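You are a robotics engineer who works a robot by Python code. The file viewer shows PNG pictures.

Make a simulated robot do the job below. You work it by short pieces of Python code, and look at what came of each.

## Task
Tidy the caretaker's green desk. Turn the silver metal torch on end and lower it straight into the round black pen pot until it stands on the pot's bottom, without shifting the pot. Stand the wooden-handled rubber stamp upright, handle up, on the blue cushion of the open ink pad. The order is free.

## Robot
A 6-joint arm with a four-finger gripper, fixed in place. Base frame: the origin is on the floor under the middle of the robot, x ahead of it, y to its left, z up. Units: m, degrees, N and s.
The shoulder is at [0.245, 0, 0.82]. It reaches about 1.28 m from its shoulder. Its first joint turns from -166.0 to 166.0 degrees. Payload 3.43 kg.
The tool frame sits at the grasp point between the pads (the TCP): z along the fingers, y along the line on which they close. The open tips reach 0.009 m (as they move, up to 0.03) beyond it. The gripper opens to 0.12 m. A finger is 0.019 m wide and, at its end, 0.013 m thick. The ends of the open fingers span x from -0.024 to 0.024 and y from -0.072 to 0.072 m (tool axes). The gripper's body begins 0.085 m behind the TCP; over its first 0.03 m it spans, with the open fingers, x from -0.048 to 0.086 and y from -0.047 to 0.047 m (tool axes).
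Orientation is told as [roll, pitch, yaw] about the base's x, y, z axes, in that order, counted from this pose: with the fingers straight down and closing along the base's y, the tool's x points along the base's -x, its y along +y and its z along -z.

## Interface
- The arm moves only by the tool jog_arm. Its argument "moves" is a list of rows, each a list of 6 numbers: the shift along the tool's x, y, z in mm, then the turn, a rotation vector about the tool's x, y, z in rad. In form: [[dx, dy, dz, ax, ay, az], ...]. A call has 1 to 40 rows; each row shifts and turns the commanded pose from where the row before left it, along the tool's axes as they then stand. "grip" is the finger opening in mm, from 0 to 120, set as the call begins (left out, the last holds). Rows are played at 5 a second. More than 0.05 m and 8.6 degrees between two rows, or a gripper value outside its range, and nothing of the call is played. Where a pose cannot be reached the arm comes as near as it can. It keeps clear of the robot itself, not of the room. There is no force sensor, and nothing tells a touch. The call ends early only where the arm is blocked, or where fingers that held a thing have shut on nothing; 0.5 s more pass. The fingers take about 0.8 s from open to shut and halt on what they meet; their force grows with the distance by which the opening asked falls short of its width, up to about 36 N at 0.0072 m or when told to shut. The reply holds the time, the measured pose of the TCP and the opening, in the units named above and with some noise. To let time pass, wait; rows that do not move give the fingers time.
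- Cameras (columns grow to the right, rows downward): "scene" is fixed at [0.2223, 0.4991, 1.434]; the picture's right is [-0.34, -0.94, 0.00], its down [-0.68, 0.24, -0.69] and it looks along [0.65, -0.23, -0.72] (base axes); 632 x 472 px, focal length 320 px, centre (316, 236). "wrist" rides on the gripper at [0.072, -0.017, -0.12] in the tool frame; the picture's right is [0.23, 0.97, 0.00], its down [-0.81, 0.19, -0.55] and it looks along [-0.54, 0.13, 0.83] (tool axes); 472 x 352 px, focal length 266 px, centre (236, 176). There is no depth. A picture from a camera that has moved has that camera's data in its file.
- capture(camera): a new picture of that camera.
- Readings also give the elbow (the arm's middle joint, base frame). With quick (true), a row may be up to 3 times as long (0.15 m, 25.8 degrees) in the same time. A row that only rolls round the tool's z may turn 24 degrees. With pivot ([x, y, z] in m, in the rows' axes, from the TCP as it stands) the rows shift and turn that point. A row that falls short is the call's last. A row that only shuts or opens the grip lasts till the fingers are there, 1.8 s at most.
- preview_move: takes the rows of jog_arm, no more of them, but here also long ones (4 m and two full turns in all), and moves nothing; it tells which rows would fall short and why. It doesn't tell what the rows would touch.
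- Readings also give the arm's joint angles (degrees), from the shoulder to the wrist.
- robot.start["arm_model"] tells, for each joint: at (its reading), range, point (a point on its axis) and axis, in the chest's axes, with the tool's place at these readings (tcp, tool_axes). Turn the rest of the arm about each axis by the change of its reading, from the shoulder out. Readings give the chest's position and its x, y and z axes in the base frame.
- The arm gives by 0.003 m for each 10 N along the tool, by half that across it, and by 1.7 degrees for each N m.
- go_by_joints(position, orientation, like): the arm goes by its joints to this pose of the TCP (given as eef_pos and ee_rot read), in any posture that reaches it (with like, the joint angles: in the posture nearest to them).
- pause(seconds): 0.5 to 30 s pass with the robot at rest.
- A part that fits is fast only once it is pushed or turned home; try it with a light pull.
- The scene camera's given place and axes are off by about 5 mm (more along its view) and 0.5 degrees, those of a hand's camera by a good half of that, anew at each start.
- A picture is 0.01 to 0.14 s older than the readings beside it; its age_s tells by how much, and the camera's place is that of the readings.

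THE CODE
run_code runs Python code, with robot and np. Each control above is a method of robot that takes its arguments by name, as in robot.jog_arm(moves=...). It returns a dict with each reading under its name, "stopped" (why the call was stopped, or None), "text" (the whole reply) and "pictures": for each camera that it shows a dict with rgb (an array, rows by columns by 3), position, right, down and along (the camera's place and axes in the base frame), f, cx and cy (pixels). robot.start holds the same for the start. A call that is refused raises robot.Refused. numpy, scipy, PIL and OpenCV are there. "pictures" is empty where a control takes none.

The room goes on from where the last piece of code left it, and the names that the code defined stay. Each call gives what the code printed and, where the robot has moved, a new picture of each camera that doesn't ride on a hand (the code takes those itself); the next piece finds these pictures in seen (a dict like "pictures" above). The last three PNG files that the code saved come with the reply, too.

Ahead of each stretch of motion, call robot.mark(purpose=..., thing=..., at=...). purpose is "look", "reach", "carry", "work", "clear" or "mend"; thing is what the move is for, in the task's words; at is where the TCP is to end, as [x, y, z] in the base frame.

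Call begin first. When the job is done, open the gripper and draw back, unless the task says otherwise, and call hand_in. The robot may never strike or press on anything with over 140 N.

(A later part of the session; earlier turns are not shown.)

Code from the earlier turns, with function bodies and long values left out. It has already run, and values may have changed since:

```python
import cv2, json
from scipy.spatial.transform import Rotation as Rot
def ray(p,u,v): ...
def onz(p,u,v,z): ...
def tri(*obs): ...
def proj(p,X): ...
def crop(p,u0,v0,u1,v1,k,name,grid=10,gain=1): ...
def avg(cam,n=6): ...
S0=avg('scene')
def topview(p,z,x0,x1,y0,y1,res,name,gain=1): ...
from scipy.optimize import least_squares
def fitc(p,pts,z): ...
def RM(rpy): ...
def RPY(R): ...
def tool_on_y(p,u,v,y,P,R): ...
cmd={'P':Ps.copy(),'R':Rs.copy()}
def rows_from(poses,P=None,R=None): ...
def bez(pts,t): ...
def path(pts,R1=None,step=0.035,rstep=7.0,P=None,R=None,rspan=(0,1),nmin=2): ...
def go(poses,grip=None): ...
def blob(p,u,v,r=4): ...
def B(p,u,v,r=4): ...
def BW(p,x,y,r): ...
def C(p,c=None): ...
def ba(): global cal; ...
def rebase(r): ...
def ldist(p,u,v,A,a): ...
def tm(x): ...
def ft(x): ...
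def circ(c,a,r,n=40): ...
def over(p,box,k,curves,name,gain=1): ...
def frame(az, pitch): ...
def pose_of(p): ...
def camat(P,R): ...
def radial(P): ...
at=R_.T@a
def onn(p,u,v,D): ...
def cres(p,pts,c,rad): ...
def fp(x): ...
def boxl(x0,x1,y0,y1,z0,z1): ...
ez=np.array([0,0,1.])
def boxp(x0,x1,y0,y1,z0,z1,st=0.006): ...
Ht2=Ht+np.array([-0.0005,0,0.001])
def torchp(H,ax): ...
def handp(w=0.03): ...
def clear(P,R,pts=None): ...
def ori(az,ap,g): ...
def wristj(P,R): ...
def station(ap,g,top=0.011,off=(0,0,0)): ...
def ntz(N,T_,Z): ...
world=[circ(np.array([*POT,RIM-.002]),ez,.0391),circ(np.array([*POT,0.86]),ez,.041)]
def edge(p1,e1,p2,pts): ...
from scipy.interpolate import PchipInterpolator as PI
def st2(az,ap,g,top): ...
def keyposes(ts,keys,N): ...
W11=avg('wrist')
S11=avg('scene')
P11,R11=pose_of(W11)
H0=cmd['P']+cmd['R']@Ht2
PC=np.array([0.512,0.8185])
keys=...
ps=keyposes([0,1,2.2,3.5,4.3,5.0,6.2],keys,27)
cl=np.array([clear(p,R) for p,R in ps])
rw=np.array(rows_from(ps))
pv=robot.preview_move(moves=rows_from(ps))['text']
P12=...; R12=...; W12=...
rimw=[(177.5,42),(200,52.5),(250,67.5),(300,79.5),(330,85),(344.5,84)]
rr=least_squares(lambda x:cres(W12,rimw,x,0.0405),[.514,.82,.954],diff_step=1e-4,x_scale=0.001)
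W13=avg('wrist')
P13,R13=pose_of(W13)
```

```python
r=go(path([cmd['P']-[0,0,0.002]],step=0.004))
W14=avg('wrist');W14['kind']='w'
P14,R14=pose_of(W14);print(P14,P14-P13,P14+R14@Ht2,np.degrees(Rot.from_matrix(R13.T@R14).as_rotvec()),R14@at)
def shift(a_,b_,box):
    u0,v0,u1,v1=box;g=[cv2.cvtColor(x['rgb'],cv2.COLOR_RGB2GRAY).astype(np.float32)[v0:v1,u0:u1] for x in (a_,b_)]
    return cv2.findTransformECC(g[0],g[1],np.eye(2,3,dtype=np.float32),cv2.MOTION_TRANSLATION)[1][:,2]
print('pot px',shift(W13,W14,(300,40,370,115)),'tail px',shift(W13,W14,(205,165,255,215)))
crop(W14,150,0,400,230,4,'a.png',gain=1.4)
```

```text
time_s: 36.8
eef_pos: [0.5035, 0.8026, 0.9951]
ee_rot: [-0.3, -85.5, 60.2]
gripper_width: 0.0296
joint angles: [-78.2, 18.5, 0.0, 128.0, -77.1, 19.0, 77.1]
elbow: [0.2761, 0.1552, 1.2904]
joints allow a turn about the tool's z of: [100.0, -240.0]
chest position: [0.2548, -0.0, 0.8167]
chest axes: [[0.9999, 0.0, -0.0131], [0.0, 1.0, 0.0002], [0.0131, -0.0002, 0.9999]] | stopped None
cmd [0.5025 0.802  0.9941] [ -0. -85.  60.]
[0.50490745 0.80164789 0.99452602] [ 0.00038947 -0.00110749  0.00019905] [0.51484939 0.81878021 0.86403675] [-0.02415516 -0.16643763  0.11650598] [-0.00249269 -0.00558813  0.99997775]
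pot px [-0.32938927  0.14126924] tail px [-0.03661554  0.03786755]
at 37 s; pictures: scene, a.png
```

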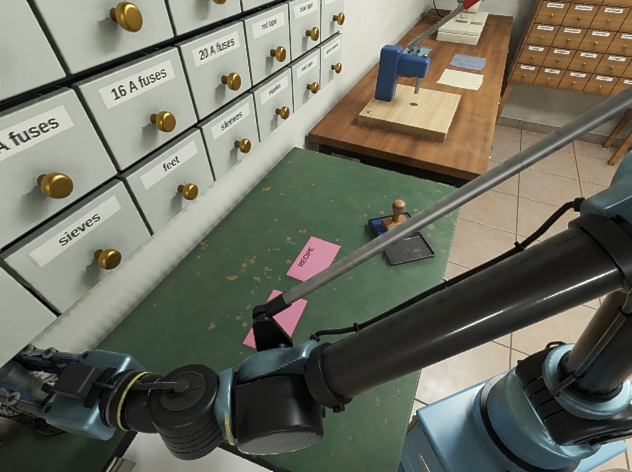

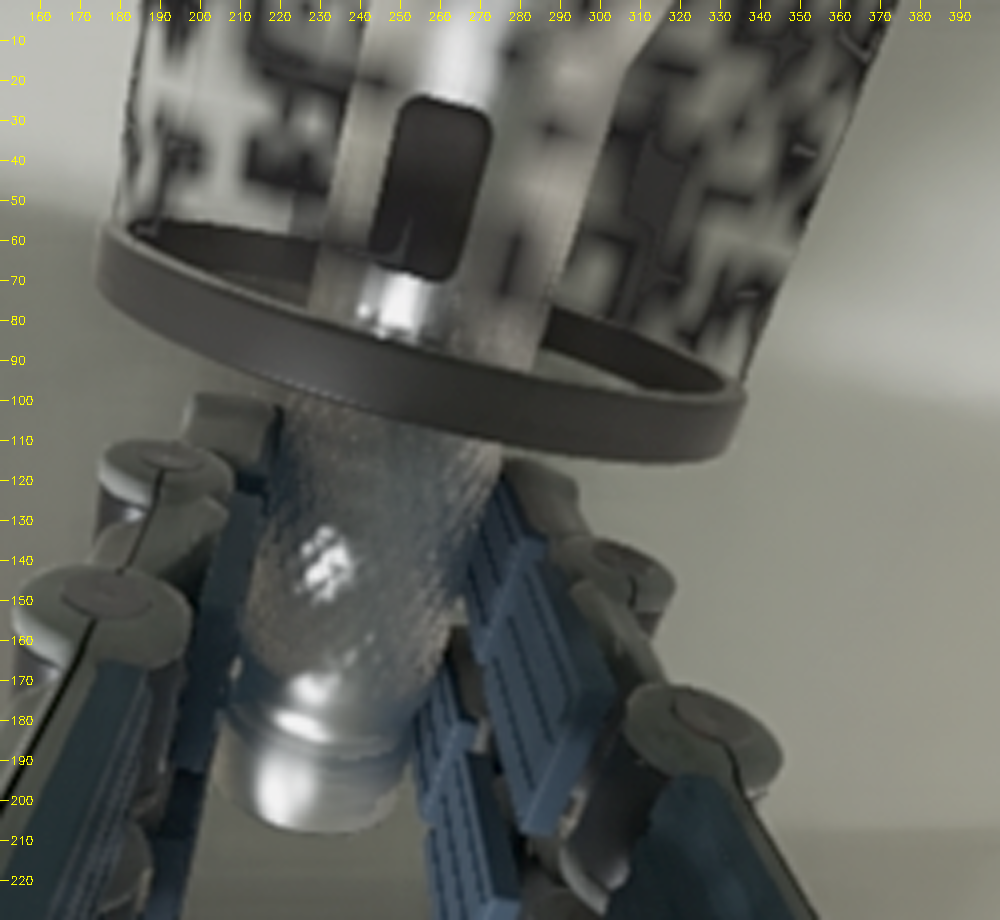

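```python
E=np.array([0.485,0.60,1.025]);TC=(P14+R14@Ht2)[:2]
ps=path([cmd['P']-cmd['R'][:,2]*0.10,cmd['P']-cmd['R'][:,2]*0.13,E],ori(52,0,0),step=0.028)
HO=handp(0.058)
cl=np.array([[*clear(p,R,HO),np.linalg.norm((p+HO@R.T)[:,:2]-TC,axis=1).min()-0.015] for p,R in [(cmd['P'],cmd['R'])]+ps]);print(len(ps),cl.min(0),[wristj(*q).tolist() for q in ps[::3]])
pv=robot.preview_move(moves=rows_from(ps))['text'];print(pv)
if cl.min()>0.008 and 'every row' in pv:
    robot.mark(purpose='clear',thing='silver metal torch',at=E.tolist())
    r=robot.jog_arm(moves=[[0]*6],grip=58);print(r['gripper_width'])
    r=go(ps)
    W15=avg('wrist');W15['kind']='w';S15=avg('scene');S15['kind']='s'
    over(S15,(0,330,140,460),7,world,'b.png',gain=1.4)
    crop(W15,0,0,472,352,2,'a.png',grid=20,gain=1.2)
    crop(S15,340,180,460,280,8,'c.png')
    print('pot shift px',shift(S0,S15,(0,412,100,445)),shift(S0,S15,(82,375,105,425)))
```

```text
9 [0.06720744 0.01368337 0.02076316 0.0445576  0.01167277] [[-78.0, -74.0, 19.0, 75.0], [-81.0, -78.0, 25.0, 79.0], [-80.0, -79.0, 27.0, 80.0]]
every row is in reach
0.058
time_s: 39.5
eef_pos: [0.4855, 0.6, 1.0249]
ee_rot: [-0.4, -84.9, 52.4]
gripper_width: 0.058
joint angles: [-79.4, -4.1, 0.0, 127.1, -79.9, 27.7, 80.4]
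elbow: [0.2381, -0.0359, 1.3156]
joints allow a turn about the tool's z of: [90.0, -250.0]
chest position: [0.2549, 0.0001, 0.8167]
chest axes: [[0.9999, 0.0, -0.0132], [0.0, 1.0, 0.0], [0.0132, 0.0, 0.9999]] | stopped None
cmd [0.485 0.6   1.025] [  0. -85.  52.]
pot shift px [-0.86389315 -0.10748019] [-0.05498959  0.7011752 ]
at 40 s; pictures: scene, b.png, a.png, c.png
```

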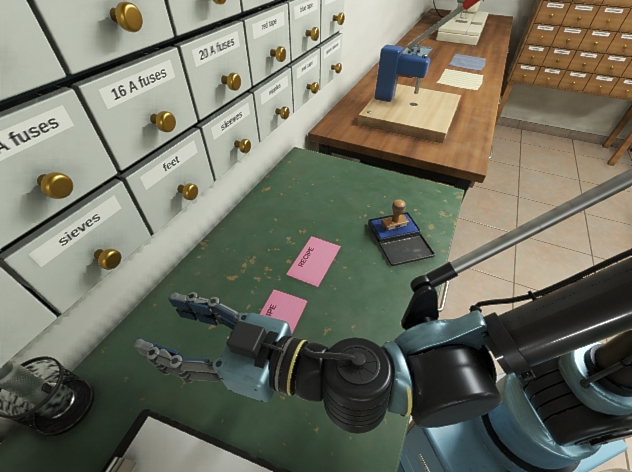

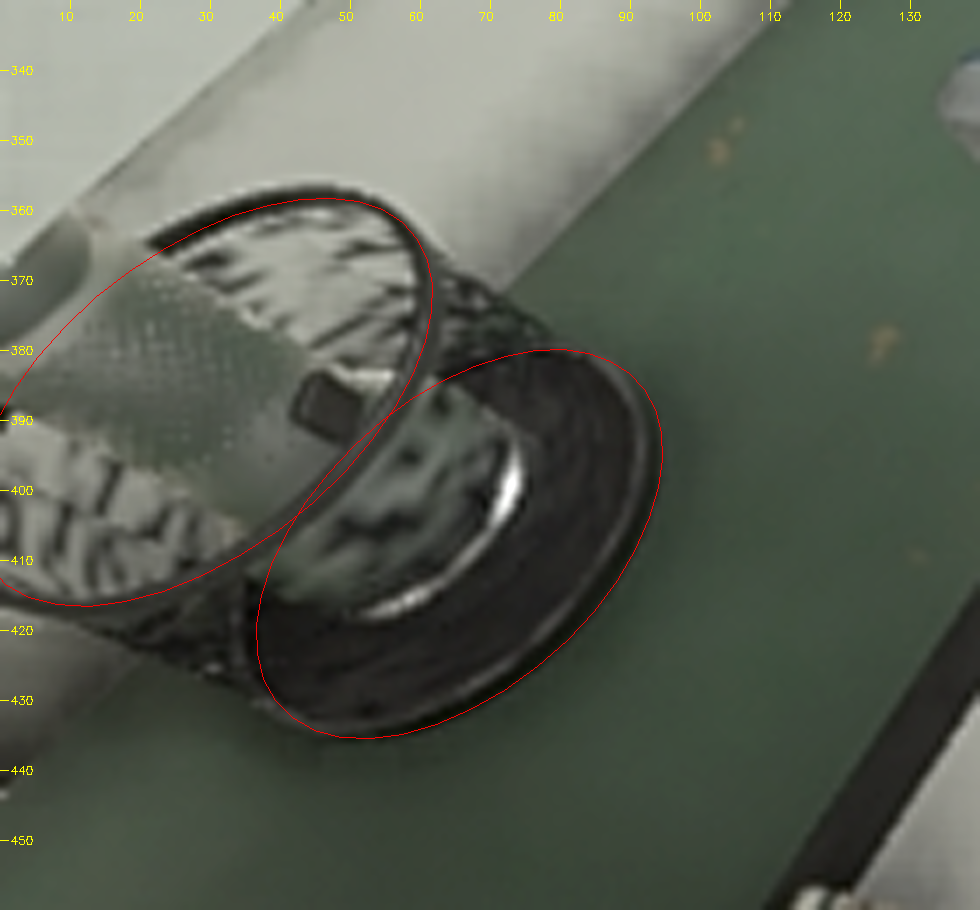

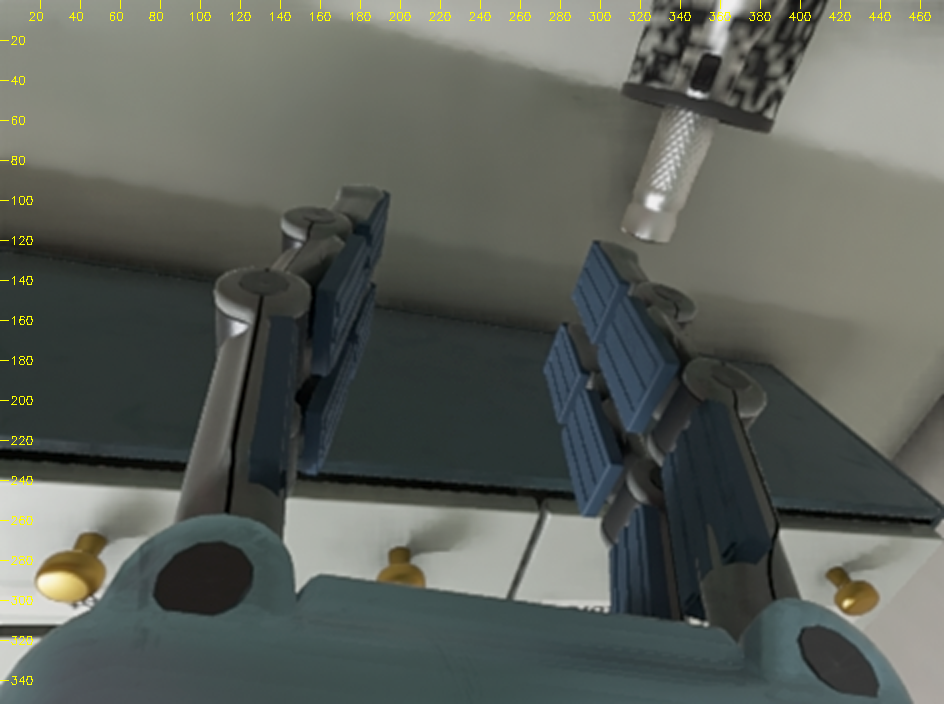

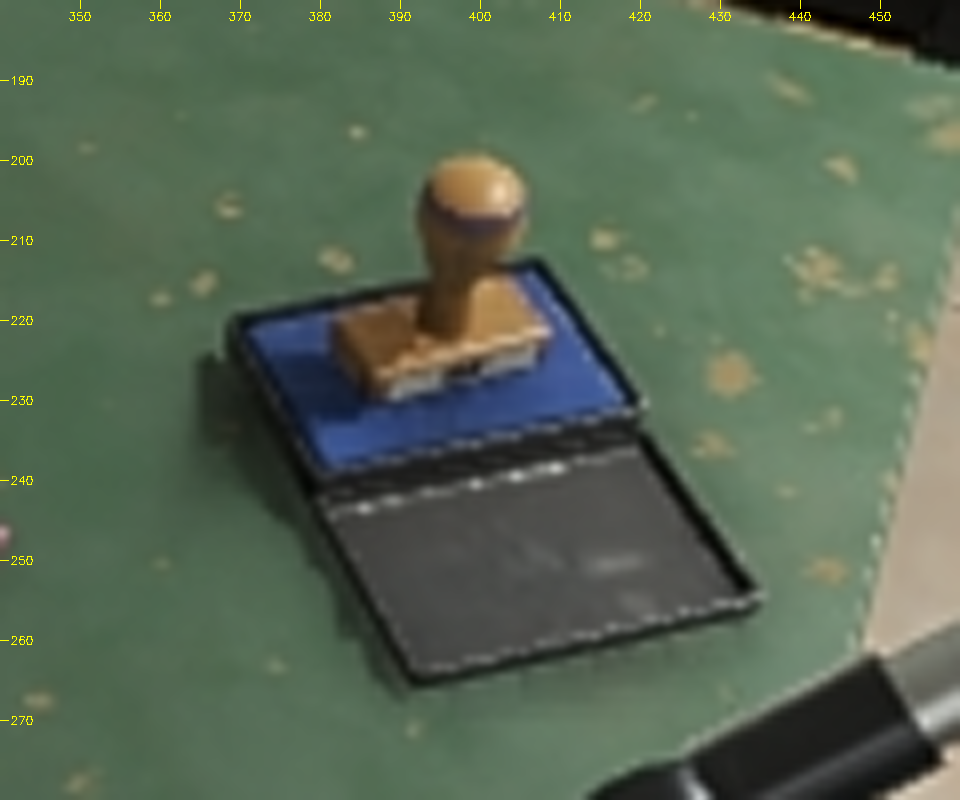

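Request:
hand_in()

```text
Handed in.
```

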